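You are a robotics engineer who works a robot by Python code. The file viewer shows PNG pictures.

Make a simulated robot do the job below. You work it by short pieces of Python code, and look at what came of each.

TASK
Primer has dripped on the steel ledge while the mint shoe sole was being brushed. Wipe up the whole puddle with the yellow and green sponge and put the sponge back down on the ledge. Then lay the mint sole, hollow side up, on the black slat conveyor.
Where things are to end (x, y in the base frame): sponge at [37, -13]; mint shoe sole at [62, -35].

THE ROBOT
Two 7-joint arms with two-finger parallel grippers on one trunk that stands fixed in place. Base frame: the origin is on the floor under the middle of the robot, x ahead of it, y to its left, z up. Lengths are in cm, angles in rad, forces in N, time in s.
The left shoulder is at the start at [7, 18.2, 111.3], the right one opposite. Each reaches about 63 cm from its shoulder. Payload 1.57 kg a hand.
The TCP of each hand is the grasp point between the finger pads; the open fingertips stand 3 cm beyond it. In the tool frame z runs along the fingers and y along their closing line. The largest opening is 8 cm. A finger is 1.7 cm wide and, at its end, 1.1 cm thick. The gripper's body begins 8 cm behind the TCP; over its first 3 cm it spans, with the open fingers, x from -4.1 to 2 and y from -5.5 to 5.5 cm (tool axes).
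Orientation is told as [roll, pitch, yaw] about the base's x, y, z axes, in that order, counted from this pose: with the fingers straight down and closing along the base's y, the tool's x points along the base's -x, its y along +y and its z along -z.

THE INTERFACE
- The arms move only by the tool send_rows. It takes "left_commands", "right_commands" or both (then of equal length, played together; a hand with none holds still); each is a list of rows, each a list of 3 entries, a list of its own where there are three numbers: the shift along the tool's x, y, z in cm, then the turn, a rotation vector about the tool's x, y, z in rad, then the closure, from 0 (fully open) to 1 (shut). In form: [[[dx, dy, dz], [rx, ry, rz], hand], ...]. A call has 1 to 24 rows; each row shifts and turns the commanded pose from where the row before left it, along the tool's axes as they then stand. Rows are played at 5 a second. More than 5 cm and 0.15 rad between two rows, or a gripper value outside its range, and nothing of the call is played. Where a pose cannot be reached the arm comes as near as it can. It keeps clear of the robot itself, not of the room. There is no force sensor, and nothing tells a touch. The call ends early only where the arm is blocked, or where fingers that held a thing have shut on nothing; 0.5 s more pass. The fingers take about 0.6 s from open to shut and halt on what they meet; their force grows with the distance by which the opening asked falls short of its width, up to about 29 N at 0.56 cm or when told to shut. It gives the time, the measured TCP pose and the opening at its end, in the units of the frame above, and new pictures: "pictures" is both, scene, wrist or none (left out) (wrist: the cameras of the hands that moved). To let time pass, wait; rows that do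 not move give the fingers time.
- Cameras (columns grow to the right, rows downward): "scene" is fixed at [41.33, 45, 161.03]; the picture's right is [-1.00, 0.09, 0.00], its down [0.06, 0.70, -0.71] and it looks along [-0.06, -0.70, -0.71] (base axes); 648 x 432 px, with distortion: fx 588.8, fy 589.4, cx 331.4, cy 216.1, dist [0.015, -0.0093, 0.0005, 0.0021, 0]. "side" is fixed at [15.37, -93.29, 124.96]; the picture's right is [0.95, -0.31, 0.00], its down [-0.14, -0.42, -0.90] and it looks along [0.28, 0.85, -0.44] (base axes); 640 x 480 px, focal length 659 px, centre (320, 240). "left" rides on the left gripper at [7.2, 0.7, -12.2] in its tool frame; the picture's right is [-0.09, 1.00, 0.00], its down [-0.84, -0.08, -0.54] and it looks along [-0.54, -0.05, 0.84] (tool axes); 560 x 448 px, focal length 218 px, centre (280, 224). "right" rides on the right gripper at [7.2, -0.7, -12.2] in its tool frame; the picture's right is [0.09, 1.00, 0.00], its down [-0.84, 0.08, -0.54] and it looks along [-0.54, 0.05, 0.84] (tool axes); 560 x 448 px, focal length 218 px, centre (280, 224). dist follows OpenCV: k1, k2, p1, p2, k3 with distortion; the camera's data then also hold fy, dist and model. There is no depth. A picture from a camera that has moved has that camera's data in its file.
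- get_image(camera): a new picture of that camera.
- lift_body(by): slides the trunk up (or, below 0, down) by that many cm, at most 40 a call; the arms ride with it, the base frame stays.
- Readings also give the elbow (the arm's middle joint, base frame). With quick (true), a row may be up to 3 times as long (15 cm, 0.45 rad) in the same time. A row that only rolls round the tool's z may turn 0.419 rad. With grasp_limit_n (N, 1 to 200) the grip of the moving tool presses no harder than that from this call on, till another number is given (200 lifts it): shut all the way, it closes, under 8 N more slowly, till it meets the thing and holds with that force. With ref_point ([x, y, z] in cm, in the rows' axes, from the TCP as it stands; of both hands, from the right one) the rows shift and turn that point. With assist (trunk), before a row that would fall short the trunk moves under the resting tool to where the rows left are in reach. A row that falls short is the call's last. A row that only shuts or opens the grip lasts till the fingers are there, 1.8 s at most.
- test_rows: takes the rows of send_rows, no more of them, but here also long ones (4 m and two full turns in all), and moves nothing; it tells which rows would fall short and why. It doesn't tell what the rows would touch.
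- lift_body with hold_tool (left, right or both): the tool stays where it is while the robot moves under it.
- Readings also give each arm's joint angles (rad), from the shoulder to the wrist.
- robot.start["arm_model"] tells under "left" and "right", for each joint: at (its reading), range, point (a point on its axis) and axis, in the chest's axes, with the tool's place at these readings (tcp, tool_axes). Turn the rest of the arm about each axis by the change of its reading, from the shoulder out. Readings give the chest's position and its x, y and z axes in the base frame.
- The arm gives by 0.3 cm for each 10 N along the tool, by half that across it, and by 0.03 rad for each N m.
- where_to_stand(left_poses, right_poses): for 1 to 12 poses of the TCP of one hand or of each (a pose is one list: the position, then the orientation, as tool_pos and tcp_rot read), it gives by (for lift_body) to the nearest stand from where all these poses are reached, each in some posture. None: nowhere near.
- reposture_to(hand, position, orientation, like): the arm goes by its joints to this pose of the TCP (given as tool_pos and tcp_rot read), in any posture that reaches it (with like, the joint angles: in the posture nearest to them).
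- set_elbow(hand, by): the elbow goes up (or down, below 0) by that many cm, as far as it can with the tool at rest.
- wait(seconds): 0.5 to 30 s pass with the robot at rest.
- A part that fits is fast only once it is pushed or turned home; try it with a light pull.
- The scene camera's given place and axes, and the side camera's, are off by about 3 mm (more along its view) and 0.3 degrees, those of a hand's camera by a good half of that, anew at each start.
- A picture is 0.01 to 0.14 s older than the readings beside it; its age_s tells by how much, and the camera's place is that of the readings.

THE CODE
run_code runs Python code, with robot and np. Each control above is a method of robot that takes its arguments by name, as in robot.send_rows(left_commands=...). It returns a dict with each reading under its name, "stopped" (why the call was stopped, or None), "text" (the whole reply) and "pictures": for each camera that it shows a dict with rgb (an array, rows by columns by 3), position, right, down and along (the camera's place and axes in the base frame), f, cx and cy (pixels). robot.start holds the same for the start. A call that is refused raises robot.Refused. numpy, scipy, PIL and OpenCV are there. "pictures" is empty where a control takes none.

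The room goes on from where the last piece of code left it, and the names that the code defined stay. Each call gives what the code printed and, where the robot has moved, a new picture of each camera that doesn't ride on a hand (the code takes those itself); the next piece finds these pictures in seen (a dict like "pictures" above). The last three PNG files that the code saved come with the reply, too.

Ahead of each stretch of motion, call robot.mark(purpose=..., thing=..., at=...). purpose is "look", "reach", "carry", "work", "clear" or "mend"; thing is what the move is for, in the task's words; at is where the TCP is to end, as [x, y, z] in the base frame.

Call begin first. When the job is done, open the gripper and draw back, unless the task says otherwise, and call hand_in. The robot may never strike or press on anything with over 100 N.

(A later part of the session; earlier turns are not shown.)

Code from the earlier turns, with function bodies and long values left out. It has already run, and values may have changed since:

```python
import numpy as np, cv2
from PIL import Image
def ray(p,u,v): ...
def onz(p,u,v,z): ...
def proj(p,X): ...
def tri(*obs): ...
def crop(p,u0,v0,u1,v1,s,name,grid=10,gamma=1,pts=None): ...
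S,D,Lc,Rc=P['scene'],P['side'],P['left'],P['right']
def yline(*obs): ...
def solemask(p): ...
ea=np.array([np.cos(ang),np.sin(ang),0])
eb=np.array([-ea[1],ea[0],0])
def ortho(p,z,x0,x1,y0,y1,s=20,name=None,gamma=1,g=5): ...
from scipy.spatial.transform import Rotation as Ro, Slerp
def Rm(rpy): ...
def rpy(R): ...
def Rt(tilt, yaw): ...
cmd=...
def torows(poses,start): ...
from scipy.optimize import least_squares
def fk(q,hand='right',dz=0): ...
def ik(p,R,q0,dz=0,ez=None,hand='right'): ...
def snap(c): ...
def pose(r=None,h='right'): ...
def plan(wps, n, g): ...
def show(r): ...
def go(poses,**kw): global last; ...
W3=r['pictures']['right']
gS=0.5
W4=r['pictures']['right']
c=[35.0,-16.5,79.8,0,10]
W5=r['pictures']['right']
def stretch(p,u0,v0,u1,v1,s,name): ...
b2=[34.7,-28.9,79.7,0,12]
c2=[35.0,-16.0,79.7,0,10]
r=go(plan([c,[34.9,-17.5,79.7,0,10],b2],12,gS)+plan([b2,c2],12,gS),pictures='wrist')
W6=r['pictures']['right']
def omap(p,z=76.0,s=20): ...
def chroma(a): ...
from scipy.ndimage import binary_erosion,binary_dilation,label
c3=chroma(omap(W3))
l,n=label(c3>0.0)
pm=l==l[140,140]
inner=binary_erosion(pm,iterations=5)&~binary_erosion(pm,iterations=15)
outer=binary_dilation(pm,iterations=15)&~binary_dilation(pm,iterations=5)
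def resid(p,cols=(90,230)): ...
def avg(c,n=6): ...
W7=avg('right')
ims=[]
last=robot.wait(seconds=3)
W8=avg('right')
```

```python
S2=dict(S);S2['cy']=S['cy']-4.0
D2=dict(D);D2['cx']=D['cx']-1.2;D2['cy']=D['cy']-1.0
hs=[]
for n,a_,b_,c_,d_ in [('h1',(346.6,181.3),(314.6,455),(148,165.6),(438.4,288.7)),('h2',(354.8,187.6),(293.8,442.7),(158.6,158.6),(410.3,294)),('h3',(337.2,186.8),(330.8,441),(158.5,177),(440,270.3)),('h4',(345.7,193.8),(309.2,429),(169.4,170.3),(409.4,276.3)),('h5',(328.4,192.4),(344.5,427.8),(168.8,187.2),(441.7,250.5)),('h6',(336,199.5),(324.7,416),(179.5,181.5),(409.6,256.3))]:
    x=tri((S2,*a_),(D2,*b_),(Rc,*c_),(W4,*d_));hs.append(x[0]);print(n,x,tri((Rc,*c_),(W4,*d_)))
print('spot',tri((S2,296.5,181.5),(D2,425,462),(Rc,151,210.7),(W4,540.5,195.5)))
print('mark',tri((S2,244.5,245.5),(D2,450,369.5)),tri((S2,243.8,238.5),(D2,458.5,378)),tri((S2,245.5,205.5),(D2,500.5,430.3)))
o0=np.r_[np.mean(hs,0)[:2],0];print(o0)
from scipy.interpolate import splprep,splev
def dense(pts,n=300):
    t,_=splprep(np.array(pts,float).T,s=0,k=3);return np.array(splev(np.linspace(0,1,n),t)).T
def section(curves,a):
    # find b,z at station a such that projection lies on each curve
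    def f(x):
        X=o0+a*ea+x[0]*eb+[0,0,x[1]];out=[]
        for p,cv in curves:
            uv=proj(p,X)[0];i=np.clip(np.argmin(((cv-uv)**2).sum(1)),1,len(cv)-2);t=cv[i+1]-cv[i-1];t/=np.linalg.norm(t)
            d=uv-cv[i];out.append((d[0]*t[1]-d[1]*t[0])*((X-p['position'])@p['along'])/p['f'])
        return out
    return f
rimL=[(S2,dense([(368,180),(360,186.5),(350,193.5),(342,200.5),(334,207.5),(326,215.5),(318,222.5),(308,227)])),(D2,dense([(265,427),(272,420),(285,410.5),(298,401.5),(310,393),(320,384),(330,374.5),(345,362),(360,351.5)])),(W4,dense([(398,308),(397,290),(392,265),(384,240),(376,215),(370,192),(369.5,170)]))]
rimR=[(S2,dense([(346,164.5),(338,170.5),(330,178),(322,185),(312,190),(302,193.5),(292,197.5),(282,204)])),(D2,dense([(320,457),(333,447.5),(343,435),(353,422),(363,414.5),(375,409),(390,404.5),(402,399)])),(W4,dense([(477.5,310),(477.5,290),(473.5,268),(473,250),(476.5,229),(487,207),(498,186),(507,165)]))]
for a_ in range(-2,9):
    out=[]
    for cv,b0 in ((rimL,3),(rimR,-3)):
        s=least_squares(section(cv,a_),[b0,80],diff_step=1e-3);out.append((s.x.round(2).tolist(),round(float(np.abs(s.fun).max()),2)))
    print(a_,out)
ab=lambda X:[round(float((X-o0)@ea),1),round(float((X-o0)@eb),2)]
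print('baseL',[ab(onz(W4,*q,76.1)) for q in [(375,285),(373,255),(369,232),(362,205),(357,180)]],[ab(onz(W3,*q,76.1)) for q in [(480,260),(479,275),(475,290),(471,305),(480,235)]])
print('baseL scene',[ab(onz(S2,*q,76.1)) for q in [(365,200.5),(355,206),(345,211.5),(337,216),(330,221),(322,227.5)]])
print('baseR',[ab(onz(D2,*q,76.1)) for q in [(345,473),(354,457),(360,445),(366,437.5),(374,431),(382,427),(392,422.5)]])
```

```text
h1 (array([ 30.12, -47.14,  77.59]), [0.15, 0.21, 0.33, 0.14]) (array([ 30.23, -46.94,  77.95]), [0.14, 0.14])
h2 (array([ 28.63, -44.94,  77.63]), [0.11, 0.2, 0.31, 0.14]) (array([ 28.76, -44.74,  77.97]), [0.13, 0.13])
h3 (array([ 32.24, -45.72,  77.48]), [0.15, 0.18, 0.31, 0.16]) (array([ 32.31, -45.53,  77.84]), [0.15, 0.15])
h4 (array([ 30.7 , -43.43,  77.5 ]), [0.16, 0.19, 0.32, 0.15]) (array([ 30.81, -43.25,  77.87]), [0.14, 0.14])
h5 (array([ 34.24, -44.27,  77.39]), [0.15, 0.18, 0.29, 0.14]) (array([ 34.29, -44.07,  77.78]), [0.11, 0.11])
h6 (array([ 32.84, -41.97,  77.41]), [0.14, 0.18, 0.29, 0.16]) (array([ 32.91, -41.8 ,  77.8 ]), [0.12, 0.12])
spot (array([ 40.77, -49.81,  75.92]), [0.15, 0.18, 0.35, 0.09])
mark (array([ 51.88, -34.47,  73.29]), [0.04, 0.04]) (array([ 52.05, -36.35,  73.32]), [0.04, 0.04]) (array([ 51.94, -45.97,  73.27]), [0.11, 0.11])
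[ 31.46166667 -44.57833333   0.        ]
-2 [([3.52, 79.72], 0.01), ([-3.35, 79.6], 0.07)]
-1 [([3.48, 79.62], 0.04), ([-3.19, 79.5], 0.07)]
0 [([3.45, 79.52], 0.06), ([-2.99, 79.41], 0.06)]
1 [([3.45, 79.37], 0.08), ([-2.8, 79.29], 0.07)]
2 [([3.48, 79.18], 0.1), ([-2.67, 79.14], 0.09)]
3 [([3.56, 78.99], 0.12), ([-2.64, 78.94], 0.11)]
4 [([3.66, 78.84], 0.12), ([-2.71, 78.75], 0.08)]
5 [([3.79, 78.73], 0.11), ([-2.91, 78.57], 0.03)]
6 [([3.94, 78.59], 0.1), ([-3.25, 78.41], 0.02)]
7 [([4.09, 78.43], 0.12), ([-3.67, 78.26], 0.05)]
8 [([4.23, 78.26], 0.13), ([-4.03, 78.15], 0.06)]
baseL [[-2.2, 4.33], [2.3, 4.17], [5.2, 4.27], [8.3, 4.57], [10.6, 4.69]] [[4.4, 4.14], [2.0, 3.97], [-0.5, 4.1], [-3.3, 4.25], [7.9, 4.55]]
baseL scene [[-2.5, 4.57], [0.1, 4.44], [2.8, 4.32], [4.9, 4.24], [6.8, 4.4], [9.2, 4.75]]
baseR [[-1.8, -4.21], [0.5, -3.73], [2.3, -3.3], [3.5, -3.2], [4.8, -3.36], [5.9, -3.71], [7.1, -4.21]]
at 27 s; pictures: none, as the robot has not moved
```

```python
E=[36.95,-13.0,80.0,0,10]
TILT=50
Rg=Rt(TILT,35.3);tipg=o0+3.9*ea+.43*eb+[0,0,77.4];pg=tipg-3*Rg[:,2]
PG=[*(pg+[0,0,5.0]-1.0*ea),TILT,35.3]
p1=plan([c2,[35.4,-15.4,81.0,0,10],[36.6,-13.5,81.0,0,10],E],5,gS)
up=[36.95,-13.3,84.6,0,10]
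p2=plan([E,[36.95,-13.0,83.2,0,10],[36.6,-17,86.5,6,13],[34,-35,87.5,38,29],PG],14,0)
print(robot.test_rows(right_commands=torows(p1+p2,cmd['right']))['text'])
rw=torows(p2,[np.array(E[:3]),Rt(0,10)]);print(max(np.linalg.norm(x[0]) for x in rw),max(np.linalg.norm(x[1]) for x in rw))
robot.mark(purpose="carry",thing="yellow and green sponge",at=E[:3])
go(p1)
robot.mark(purpose="clear",thing="yellow and green sponge",at=E[:3])
r=go([(np.array(E[:3]),Rt(0,10),0)],pictures='wrist')
crop(r['pictures']['right'],130,40,520,330,3,'a.png',grid=20)
```

```text
every row is in reach
3.5286194927624823 0.10117462491690986
t 28.9 stopped None pos [37.07, -13.03, 79.99] rot [0.008, -0.002, -2.966] open 4.15 q [1.066, 0.597, -1.326, 1.635, -1.99, 1.552, 0.817] elbow [24.21, -28.7, 102.47] chest [0.21, 0.12, 111.31] left [42.57, 27.37, 96.67]
t 29.7 stopped None pos [37.03, -13.01, 79.97] rot [-0.002, -0.002, -2.964] open 8.01 q [1.063, 0.604, -1.323, 1.642, -1.986, 1.545, 0.815] elbow [24.02, -28.48, 102.48] chest [0.48, 0.1, 111.32] left [42.62, 27.36, 96.65]
at 30 s; pictures: scene, side, a.png
```

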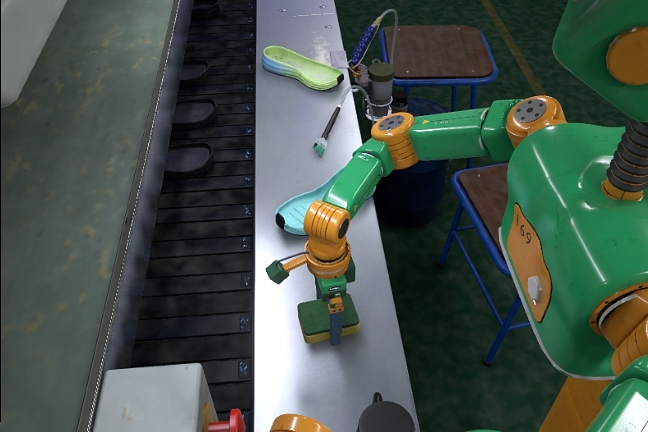

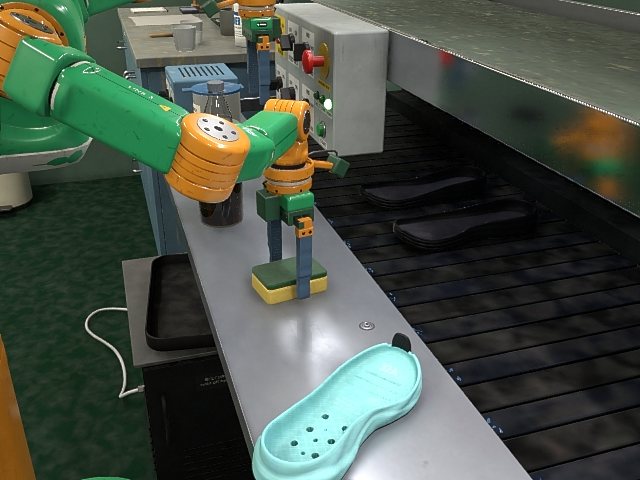

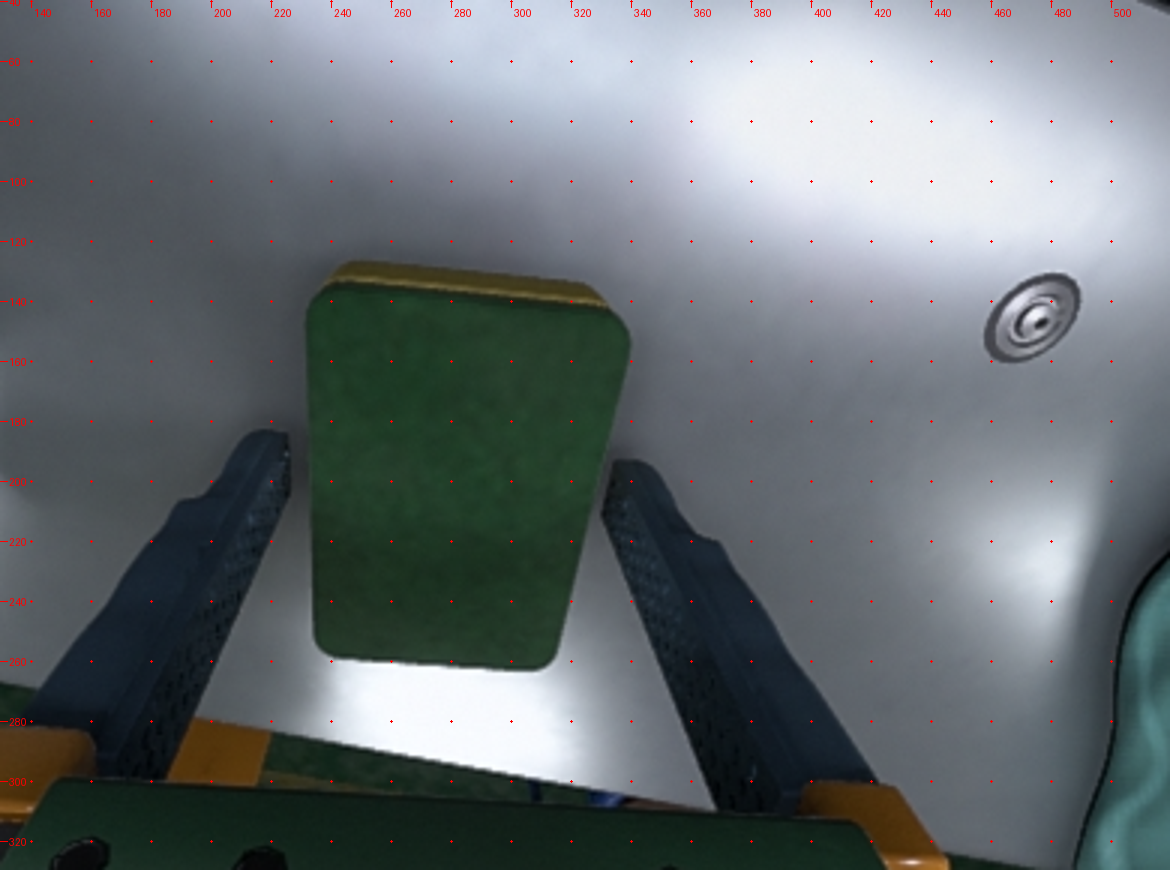

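```python
p2=plan([E,[36.95,-13.0,84.3,0,10],[36.6,-17,87.0,6,13],[34,-35,87.5,38,29],PG],14,0)
robot.mark(purpose="reach",thing="mint shoe sole",at=pg.round(1).tolist())
r=go(p2,pictures='wrist')
W9=r['pictures']['right'];crop(W9,130,20,430,330,4,'a.png',grid=20,pts=[o0+a_*ea+b_*eb+[0,0,z_] for a_,z_ in((3.9,77.4),(2,79.1)) for b_ in (.43-4,.43,.43+4)])
for dz in (10,11,12):
    Rp=Rt(TILT,-20);pp=np.array([62,-35,74.9])-3*Rp[:,2]
    pth=[(np.array(PG[:3])+[0,0,dz],Rg,0),(pg+[0,0,dz],Rg,0),(pg+[0,0,dz+4],Rg,0),(pp+[0,0,dz+6],Rp,0),(pp+[0,0,dz-.3],Rp,0)]
    print(dz,robot.test_rows(right_commands=torows(pth,cmd['right']))['text'],'|',robot.test_rows(left_commands=[[[0,0,-dz],[0,0,0],0]])['text'])
```

```text
t 33.5 stopped None pos [32.01, -43.89, 84.4] rot [0.004, 0.872, -2.522] open 8.01 q [1.091, 1.569, -1.944, 0.983, 0.056, 1.044, -2.053] elbow [8.69, -39.89, 109.51] chest [0.14, -0.15, 111.43] left [42.62, 27.29, 96.74]
10 every row is in reach | every row is in reach
11 every row is in reach | every row is in reach
12 every row is in reach | every row is in reach
at 34 s; pictures: scene, side, a.png
```

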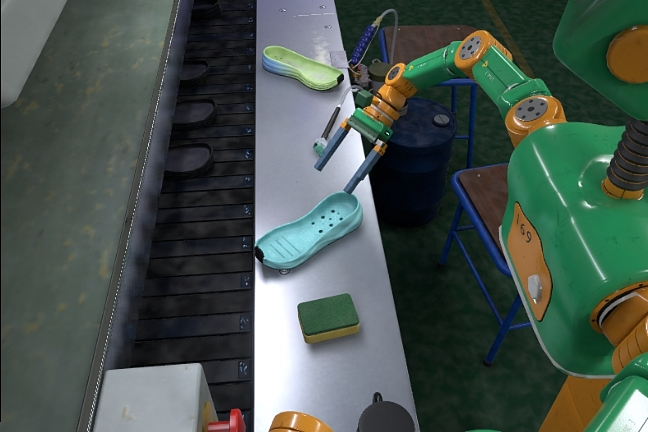

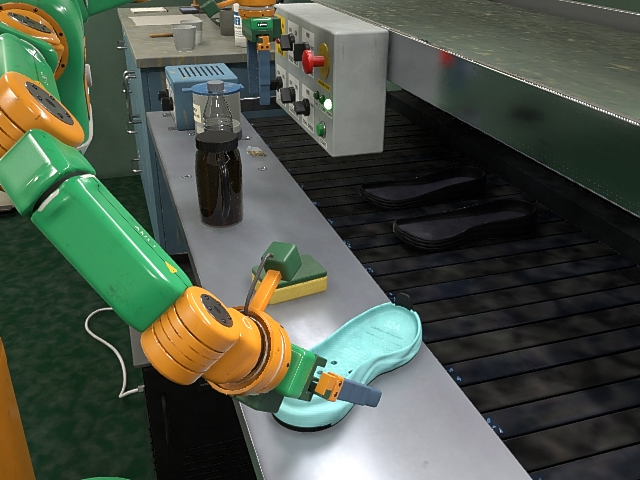

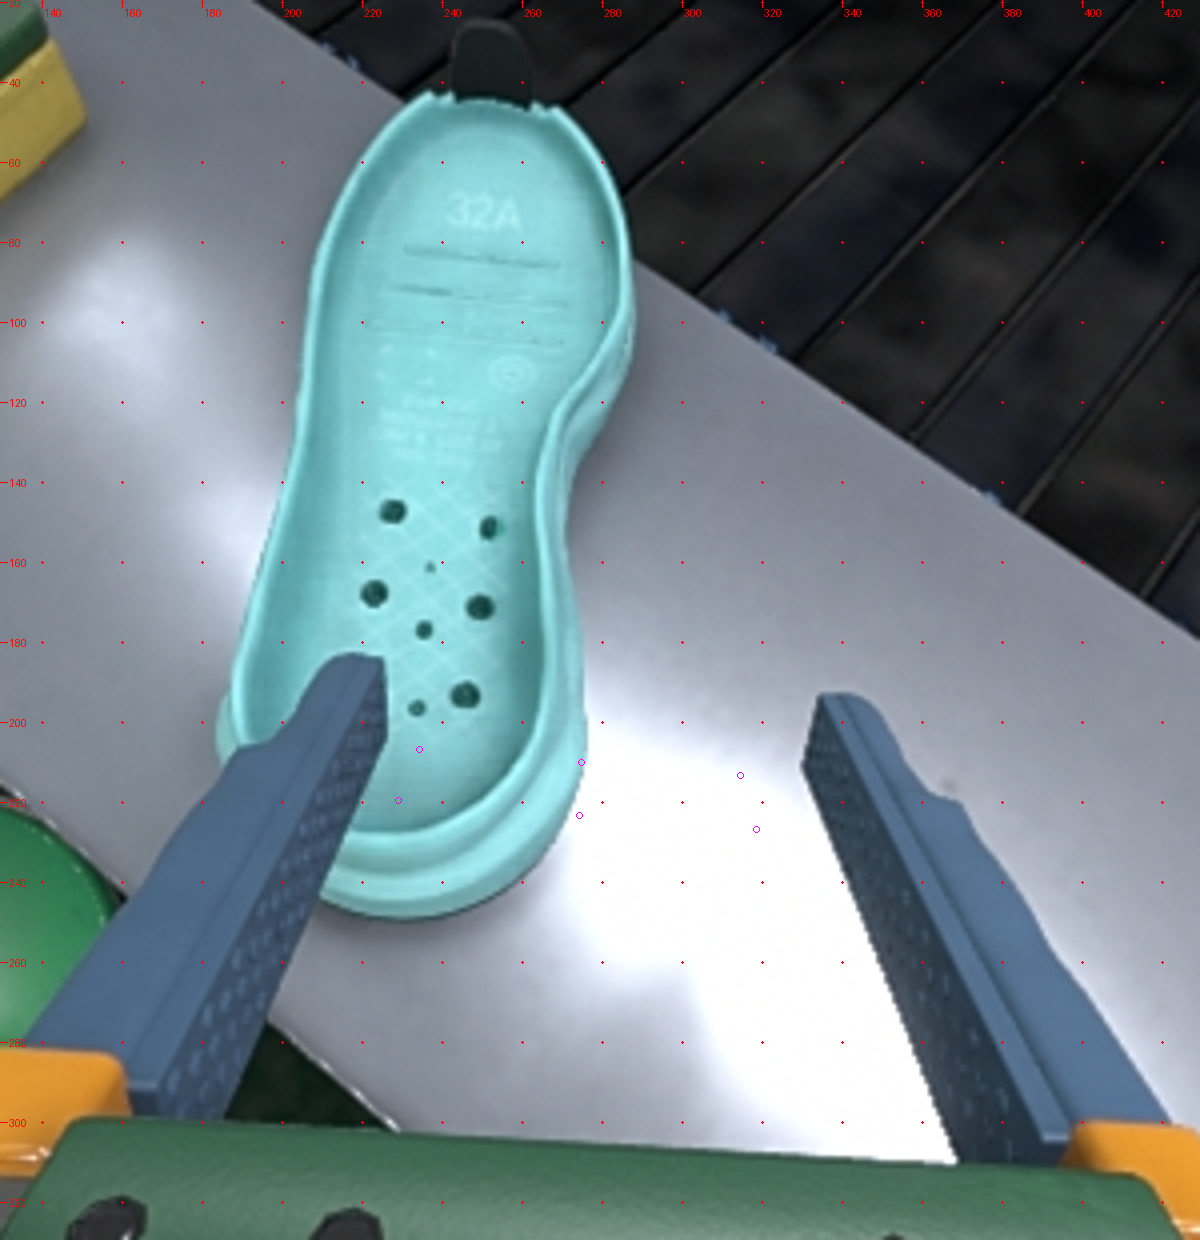

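```python
S3=dict(snap('scene'));S3['cy']-=4.0
D3=dict(snap('side'));D3['cx']-=1.2;D3['cy']-=1.0
W10=snap('right')
print(np.abs(W10['rgb'].astype(int)-W9['rgb']).mean())
old=np.array([hs[0],hs[2],hs[3],hs[4],hs[5]])
px=[(245.7,193.3),(249.4,171.3),(223,167.7),(252.3,151.3),(227.6,147.3)]
new=np.array([onz(W9,*q,o[2]) for q,o in zip(px,old)]);print(new.round(2))
def rigid(a,b):
    a=a[:,:2];b=b[:,:2];A=a-a.mean(0);B=b-b.mean(0)
    th=np.arctan2((A[:,0]*B[:,1]-A[:,1]*B[:,0]).sum(),(A*B).sum());R=Ro.from_euler('z',th).as_matrix()
    t=np.r_[b.mean(0)-R[:2,:2]@a.mean(0),0];return th,R,t,np.abs(a@R[:2,:2].T+t[:2]-b).max()
th,Rr,tr,e=rigid(old,new);print(np.degrees(th),e,Rr@o0+tr,Rr@tipg+tr,tipg)
crop(S3,245,180,375,285,8,'a.png',pts=[Rr@h+tr for h in hs]+[Rr@np.array([44.25,-34.8,80.85])+tr])
crop(D3,260,280,440,445,6,'b.png',pts=[Rr@h+tr for h in hs]+[Rr@np.array([44.25,-34.8,80.85])+tr])
crop(W10,170,10,310,260,5,'c.png',pts=[Rr@h+tr for h in hs]+[Rr@np.array([44.25,-34.8,80.85])+tr])
```

```text
11.366717155612244
[[ 33.84 -38.66  77.59]
 [ 35.99 -37.26  77.48]
 [ 34.51 -34.96  77.5 ]
 [ 38.06 -35.86  77.39]
 [ 36.67 -33.58  77.41]]
-1.2707459615093666 0.03543412028962223 [ 35.24705155 -36.12405727   0.        ] [ 38.23854923 -33.58519106  77.4       ] [ 34.39612449 -41.97374943  77.4       ]
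at 34 s; pictures: a.png, b.png, c.png
```

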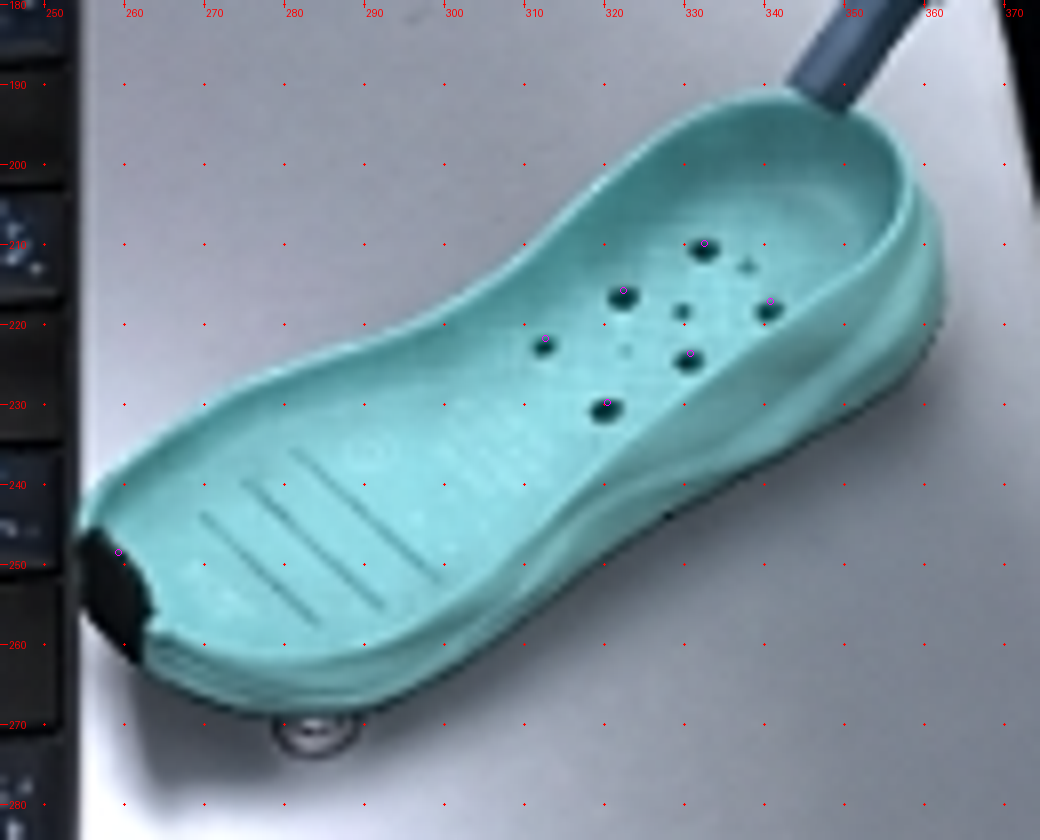

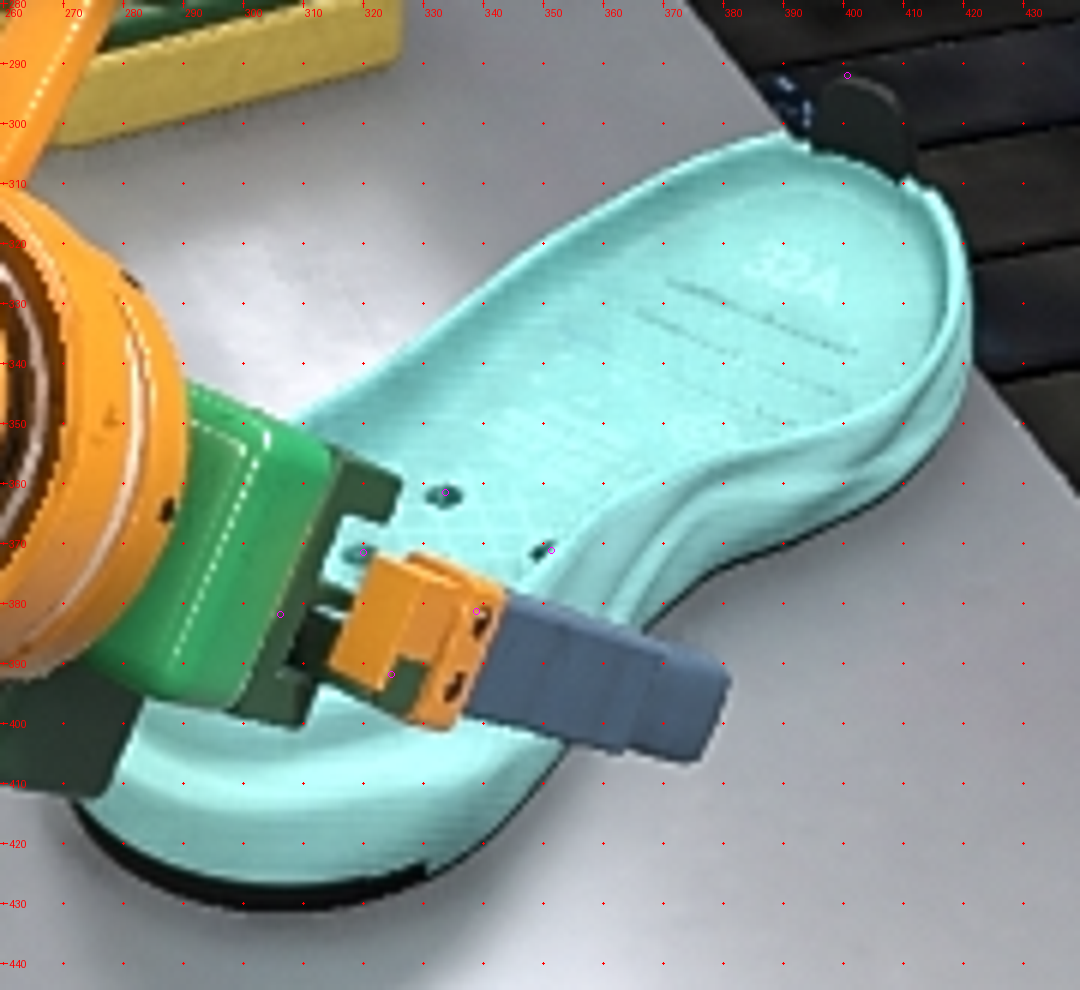

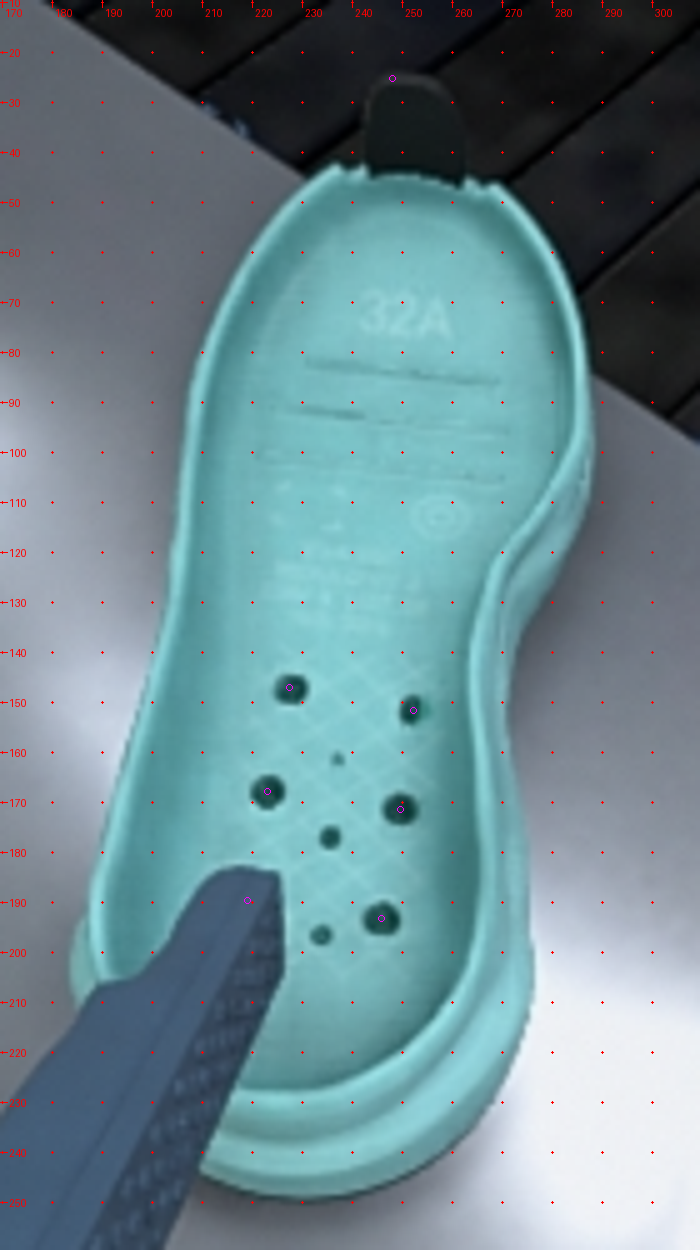

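```python
o1=Rr@o0+tr+[0,.05,0];ea1=Rr@ea;eb1=Rr@eb;YW=35.3+np.degrees(th)
Rg=Rt(TILT,YW);tipg=o1+3.9*ea1+.43*eb1+[0,0,77.4];pg=tipg-3*Rg[:,2]
robot.mark(purpose="reach",thing="mint shoe sole",at=pg.round(1).tolist())
last=robot.lift_body(by=-11,hold_tool="both");print(last['text'])
cmd['right']=pose()
if not last['stopped']:
    PG2=[*(pg+[0,0,4.0]-.6*ea1),TILT,YW]
    st=[*cmd['right'][0],TILT,35.3]
    mid=(np.array(st)+PG2)/2;mid[2]=84.6
    r=go(plan([st,mid,PG2],6,0),pictures='wrist')
    W11=r['pictures']['right'];crop(W11,190,60,370,330,4,'a.png',grid=10,pts=[o1+a_*ea1+b_*eb1+[0,0,z_] for a_,z_ in((3.9,77.4),(2,79.1)) for b_ in (.43-4,.43,.43+4)]+[Rr@h+tr for h in hs])
```

```text
time: 35.5
left_tool_pos: [42.66, 27.17, 96.72]
left_tcp_rot: [-0.001, 0.001, 0.002]
left_opening: 8.02
left_joint angles: [1.995, 0.667, -1.595, 0.909, -1.449, 1.963, -2.878]
left_elbow: [24.07, 29.95, 109.97]
left hand out of reach, approached as far as the arm can: row 1
right_tool_pos: [31.99, -43.81, 84.41]
right_tcp_rot: [0.002, 0.869, -2.52]
right_opening: 8.01
right_joint angles: [1.278, 1.812, -1.6, 1.22, -0.476, 1.141, -1.573]
right_elbow: [4.18, -39.84, 103.12]
trunk travel left (down, up): [-65.9, 28.1]
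chest position: [0.22, -0.09, 102.11]
chest axes: [[1.0, 0.0, -0.002], [0.0, 1.0, 0.0011], [0.002, -0.0011, 1.0]]
t 37.2 stopped None pos [35.87, -35.19, 83.31] rot [0.001, 0.875, -2.545] open 8.01 q [1.175, 1.843, -1.531, 1.749, -0.634, 0.681, -1.258] elbow [3.88, -39.73, 103.94] chest [0.22, -0.06, 102.11] left [42.66, 27.19, 96.67]
at 37 s; pictures: scene, side, a.png
```

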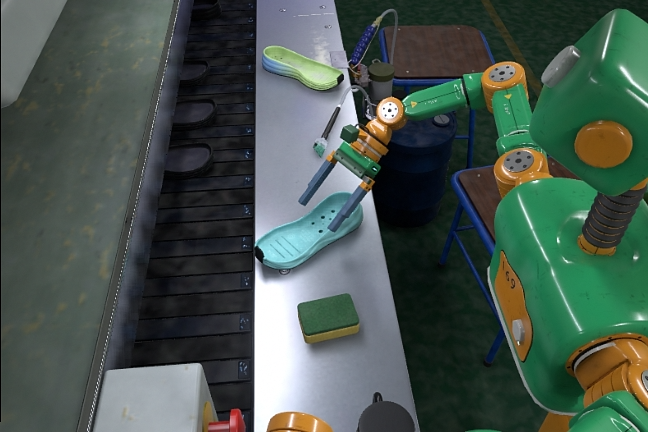

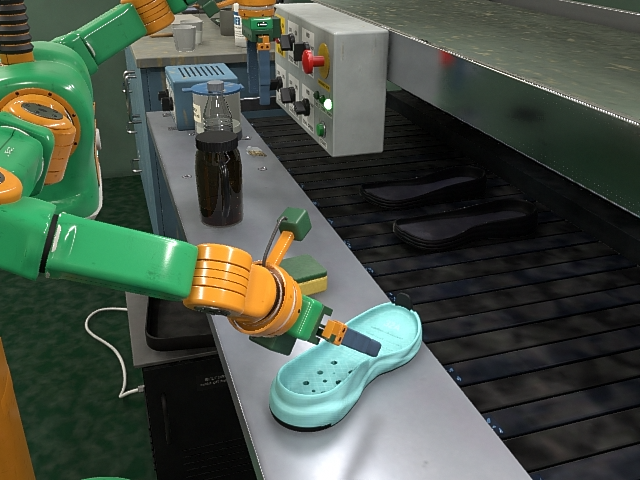

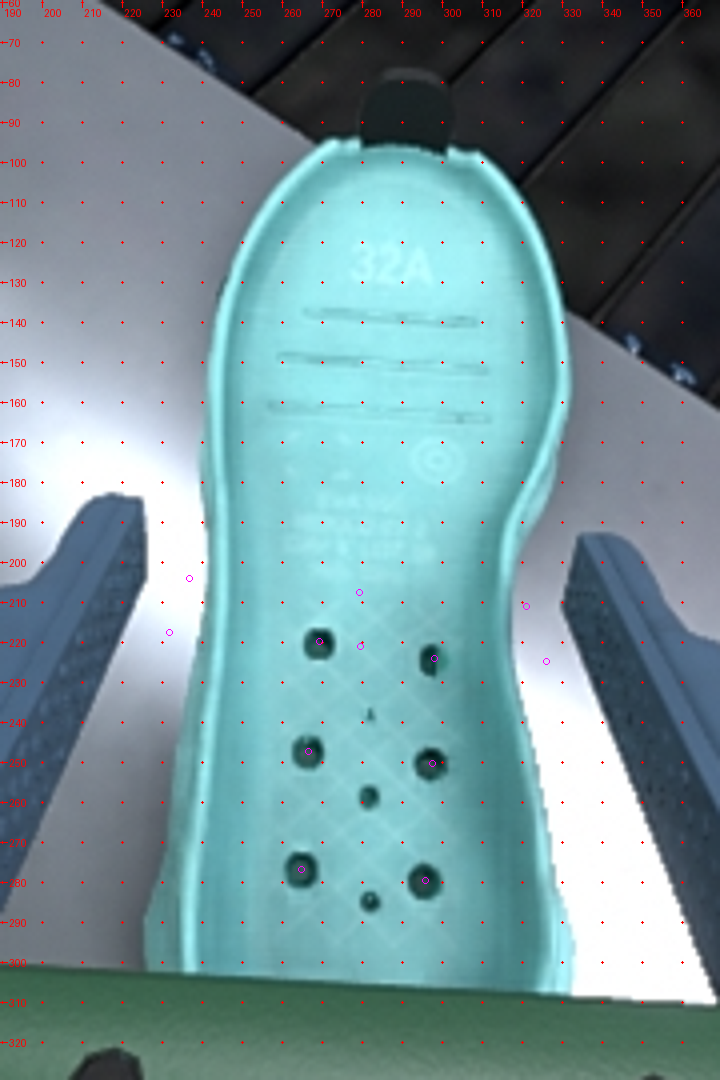

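```python
p,R=pose()
print('model tips',proj(W11,[p+R@[x,y,3] for y in (-4,4) for x in (.85,-.85)]).round(1))
ab1=lambda X:[round(float((X-o1)@ea1),2),round(float((X-o1)@eb1),2)]
for z in (76.3,77,78): print(z,[ab1(onz(W11,*q,z)) for q in [(241,200),(240,212),(238,226),(317.5,203),(317,215),(318.5,228)]])
# heel rim height
heelS=dense([(335,193),(343,191.7),(351,194),(357,199.5),(358.3,205),(355,211),(349,215.5)])
for q in [(222,228.5),(232,228),(243,225)]:
    zs=np.arange(78.5,82,.05);d=[np.sqrt(((heelS-proj(S3,onz(W10,*q,z))[0])**2).sum(1)).min() for z in zs]
    z=zs[np.argmin(d)];print('heel rim',z,min(d),ab1(onz(W10,*q,z)))
print('body corner',ab1(pg+Rg@[-4.1,0,-8]),(pg+Rg@[-4.1,0,-8])[2])
print('heel end',ab1(onz(W10,230,249.5,76.6)),'toe',ab1(onz(W11,290,96,79.0)))
for yw in (-15,-20,-25):
    Rp=Rt(TILT,yw);pp=np.array([62.1,-34.8,74.9])-3*Rp[:,2]
    pth=[(pg,Rg,0),(pg+[0,0,3],Rg,0),(pp+[0,0,5.5],Rp,0),(pp+[0,0,-.5],Rp,0)]
    print(yw,pp.round(1),round(np.linalg.norm(pp-21*Rp[:,2]-[7,-18.25,102.1]),1),robot.test_rows(right_commands=torows(pth,cmd['right']))['text'])
```

```text
model tips [[230.  180.7]
 [230.7 201.5]
 [337.3 189.8]
 [332.3 209.6]]
76.3 [[4.82, 4.26], [3.55, 4.21], [2.11, 4.24], [5.19, -3.47], [3.88, -3.43], [2.53, -3.59]]
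77 [[4.53, 4.15], [3.3, 4.11], [1.91, 4.14], [4.88, -3.3], [3.62, -3.26], [2.32, -3.42]]
78 [[4.11, 4.01], [2.94, 3.97], [1.62, 3.99], [4.44, -3.07], [3.24, -3.03], [2.01, -3.18]]
heel rim 79.79999999999993 0.04163908854216452 [-7.04, -0.11]
heel rim 79.79999999999993 0.02436608303272287 [-6.91, -0.93]
heel rim 79.79999999999993 0.04431300828099092 [-6.55, -1.8]
body corner [-7.16, 0.43] 81.32988148976413
heel end [-8.2, -0.49] toe [15.77, 0.15]
-15 [ 59.9 -34.2  76.8] 40.9 every row is in reach
-20 [ 59.9 -34.   76.8] 40.9 every row is in reach
-25 [ 60.  -33.8  76.8] 41.1 every row is in reach
at 37 s; pictures: scene, side
```

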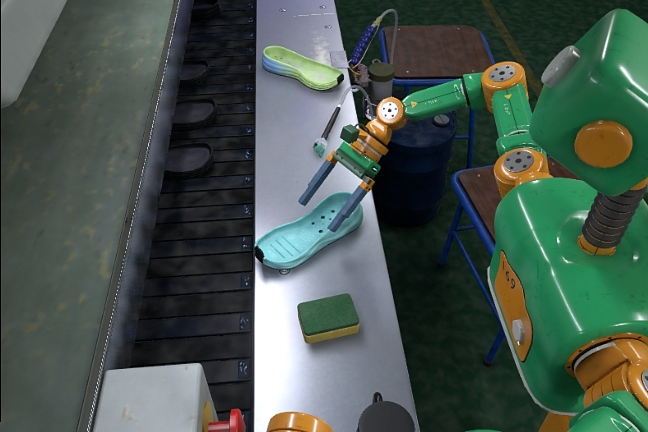

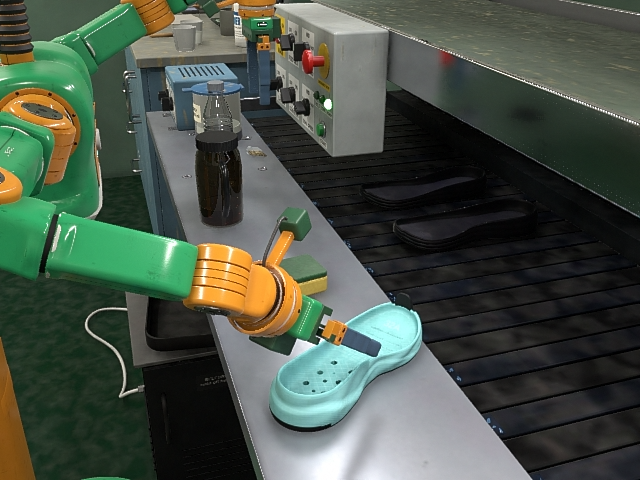

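```python
p,R=pose()
def intool(u,v,axis,val):
    o,d=ray(W11,u,v);o=R.T@(o-p);d=R.T@d;return (o+d*(val-o[axis])/d[axis]).round(2)
print('screws',[intool(*q,0,2.0) for q in [(156,327),(216,330),(356,337),(411,339.5)]])
print('tips',[intool(*q,2,3.0) for q in [(225,184),(226,204),(334,193),(330,211)]])
S4=dict(snap('scene'));S4['cy']-=4.0
D4=dict(snap('side'));D4['cx']-=1.2;D4['cy']-=1.0
tips=[p+R@[x,y,3] for x in (-.85,.85) for y in (-5.1,-4,4,5.1)]
crop(S4,285,180,365,250,12,'a.png',pts=tips+[Rr@h+tr for h in hs]);crop(D4,300,310,400,400,10,'b.png',pts=tips+[Rr@h+tr for h in hs])
crop(W11,90,160,470,400,3,'c.png',grid=20,pts=[p+R@[.85,y,z] for y in (-4,4) for z in (3,0,-3,-6)])
```

```text
screws [array([ 2.  , -3.42, -9.08]), array([ 2.  , -2.01, -9.08]), array([ 2.  ,  1.46, -9.08]), array([ 2.  ,  2.89, -9.07])]
tips [array([ 0.56, -4.37,  3.  ]), array([-1.11, -4.37,  3.  ]), array([0.57, 3.81, 3.  ]), array([-0.99,  3.85,  3.  ])]
at 37 s; pictures: a.png, b.png, c.png
```

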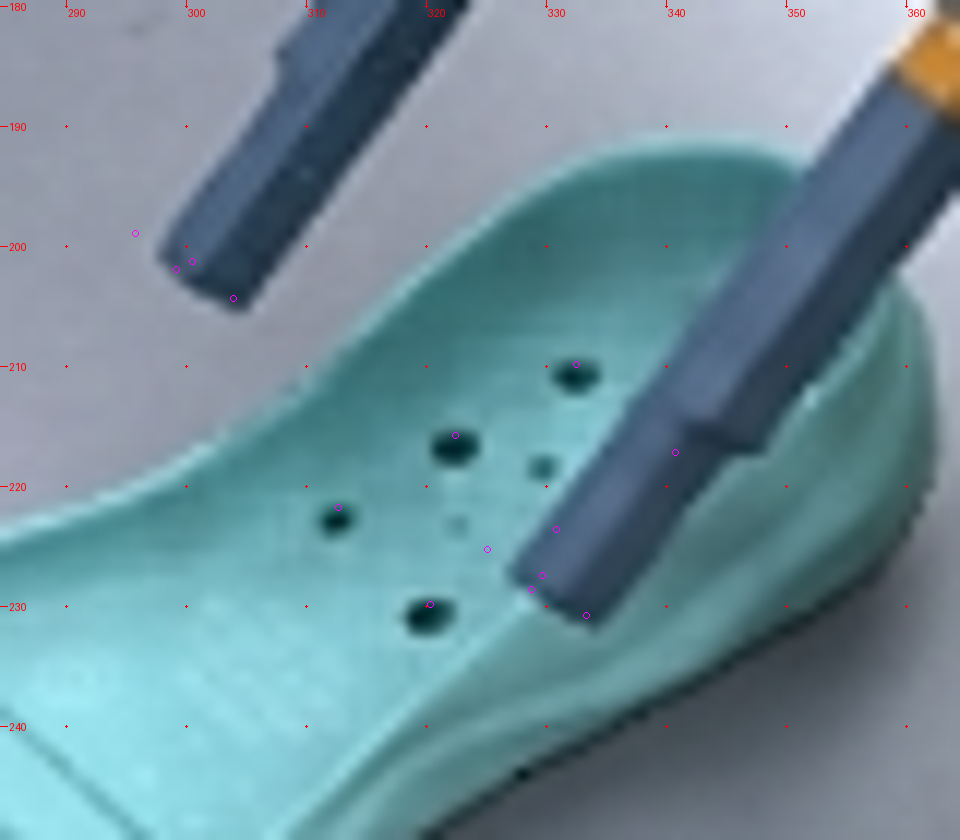

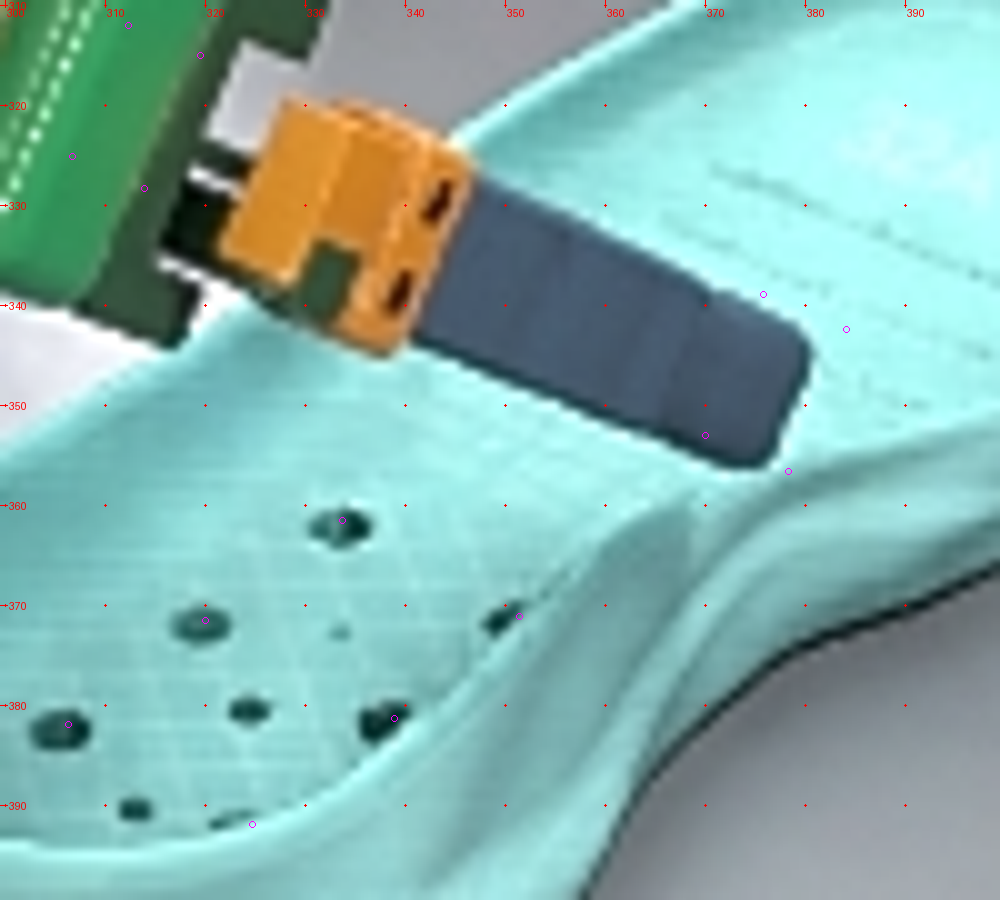

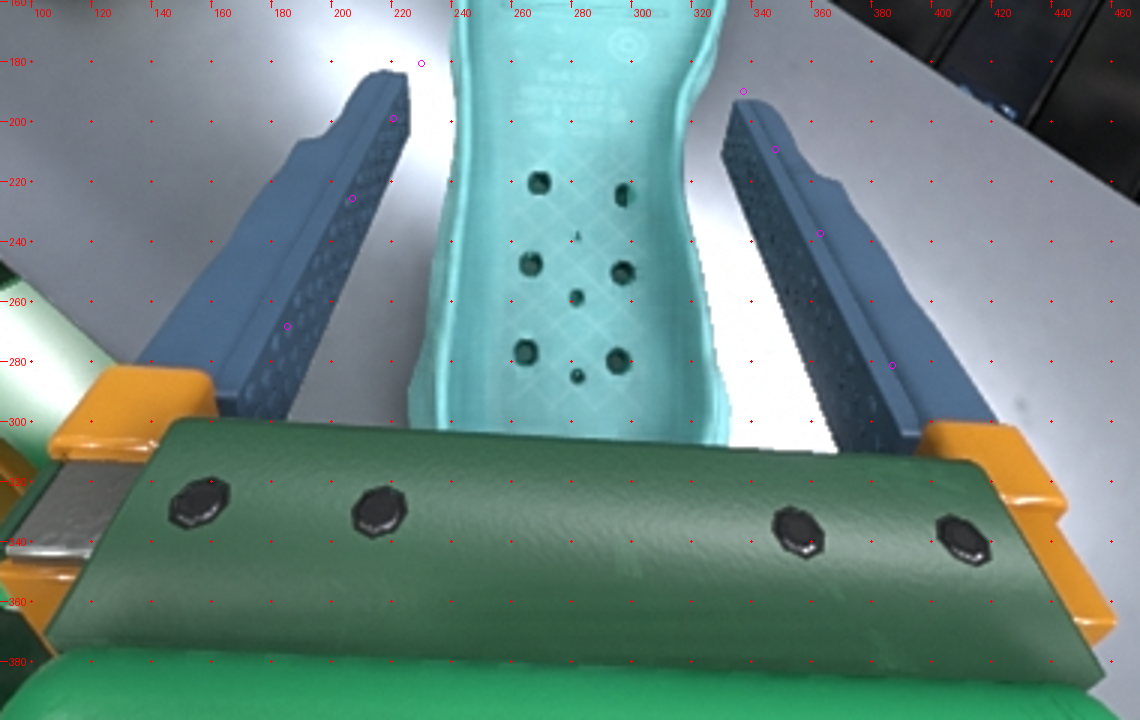

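```python
tipg=o1+3.9*ea1+.17*eb1+[0,0,77.4];pg=tipg-3*Rg[:,2]
GS=[*pg,TILT,YW]
robot.mark(purpose="reach",thing="mint shoe sole",at=pg.round(1).tolist())
r=go(plan([PG2,[*(pg+[0,0,2.3]-.15*ea1),TILT,YW],GS],6,0),pictures='wrist')
W12=r['pictures']['right'];crop(W12,170,90,390,330,4,'a.png',grid=20)
err=np.array(r['right_tool_pos'])-pg;print(err)
if np.abs(err).max()<.25:
    r=go([(pg,Rg,1)],grasp_limit_n=20,pictures='wrist')
    W13=r['pictures']['right'];crop(W13,170,90,390,330,4,'b.png',grid=20)
    crop(snap('side'),240,280,440,445,5,'c.png',grid=20)
```

```text
t 38.8 stopped None pos [36.56, -35.2, 79.07] rot [0.001, 0.875, -2.545] open 8.01 q [1.18, 1.731, -1.689, 1.644, -0.475, 0.595, -1.475] elbow [5.61, -40.14, 102.41] chest [0.27, 0.02, 102.16] left [42.55, 27.24, 96.59]
[ 0.08053306 -0.16326097 -0.25836283]
at 39 s; pictures: scene, side, a.png
```

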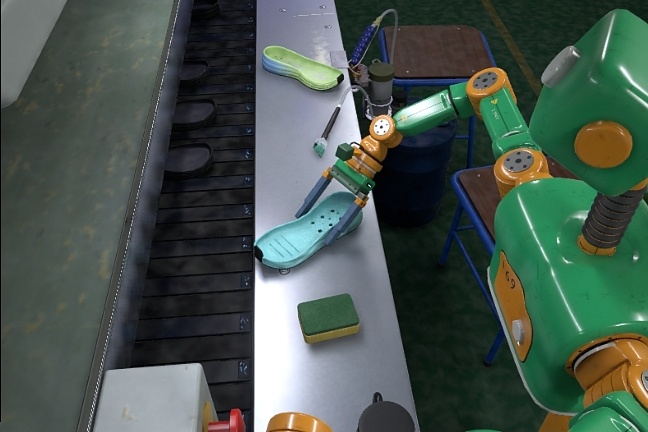

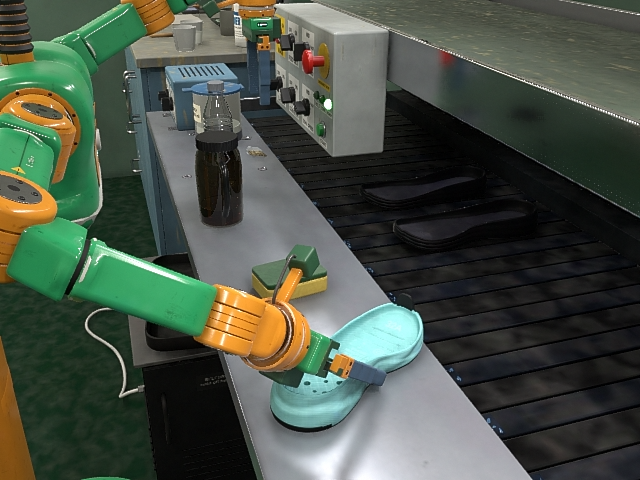

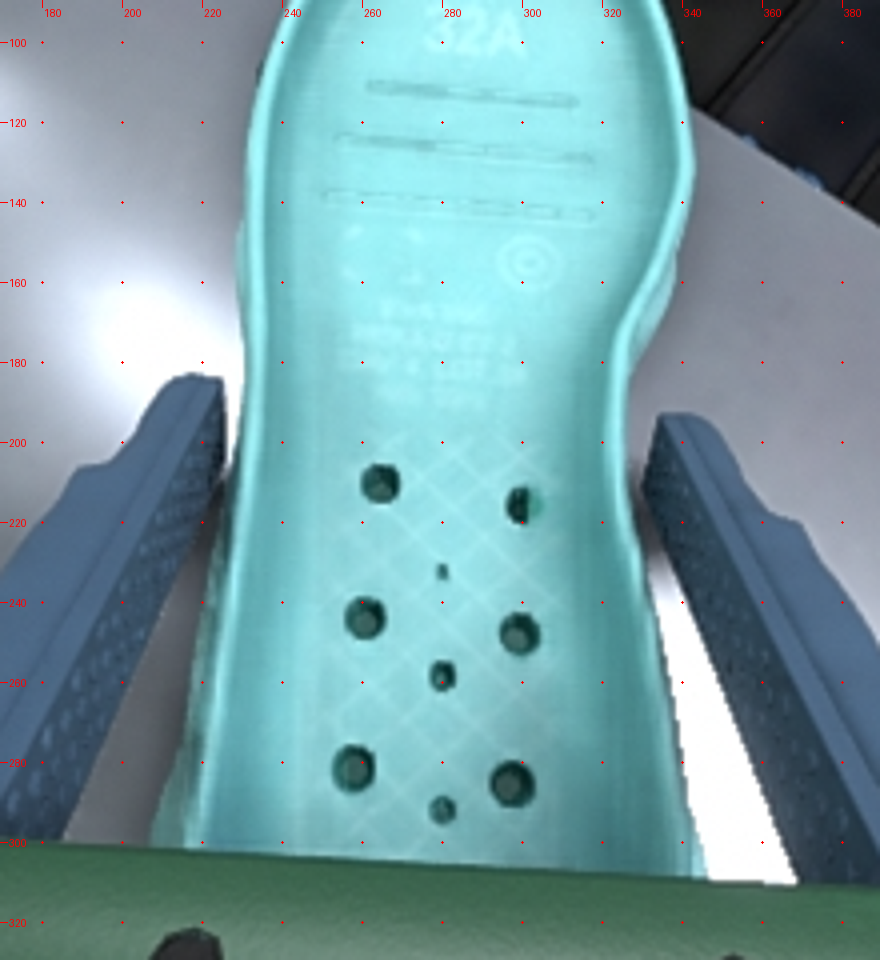

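```python
r=go([(pg,Rg,1)],grasp_limit_n=20,pictures='wrist')
W13=r['pictures']['right'];crop(W13,170,20,390,330,3,'b.png',grid=20)
crop(snap('side'),240,280,440,445,5,'c.png',grid=20)
gp=pose()
```

```text
t 39.7 stopped None pos [36.55, -35.21, 79.07] rot [-0.001, 0.877, -2.55] open 7.76 q [1.178, 1.733, -1.689, 1.644, -0.473, 0.593, -1.475] elbow [5.76, -40.02, 102.63] chest [0.27, -0.02, 102.16] left [42.54, 27.21, 96.6]
at 40 s; pictures: scene, side, b.png, c.png
```

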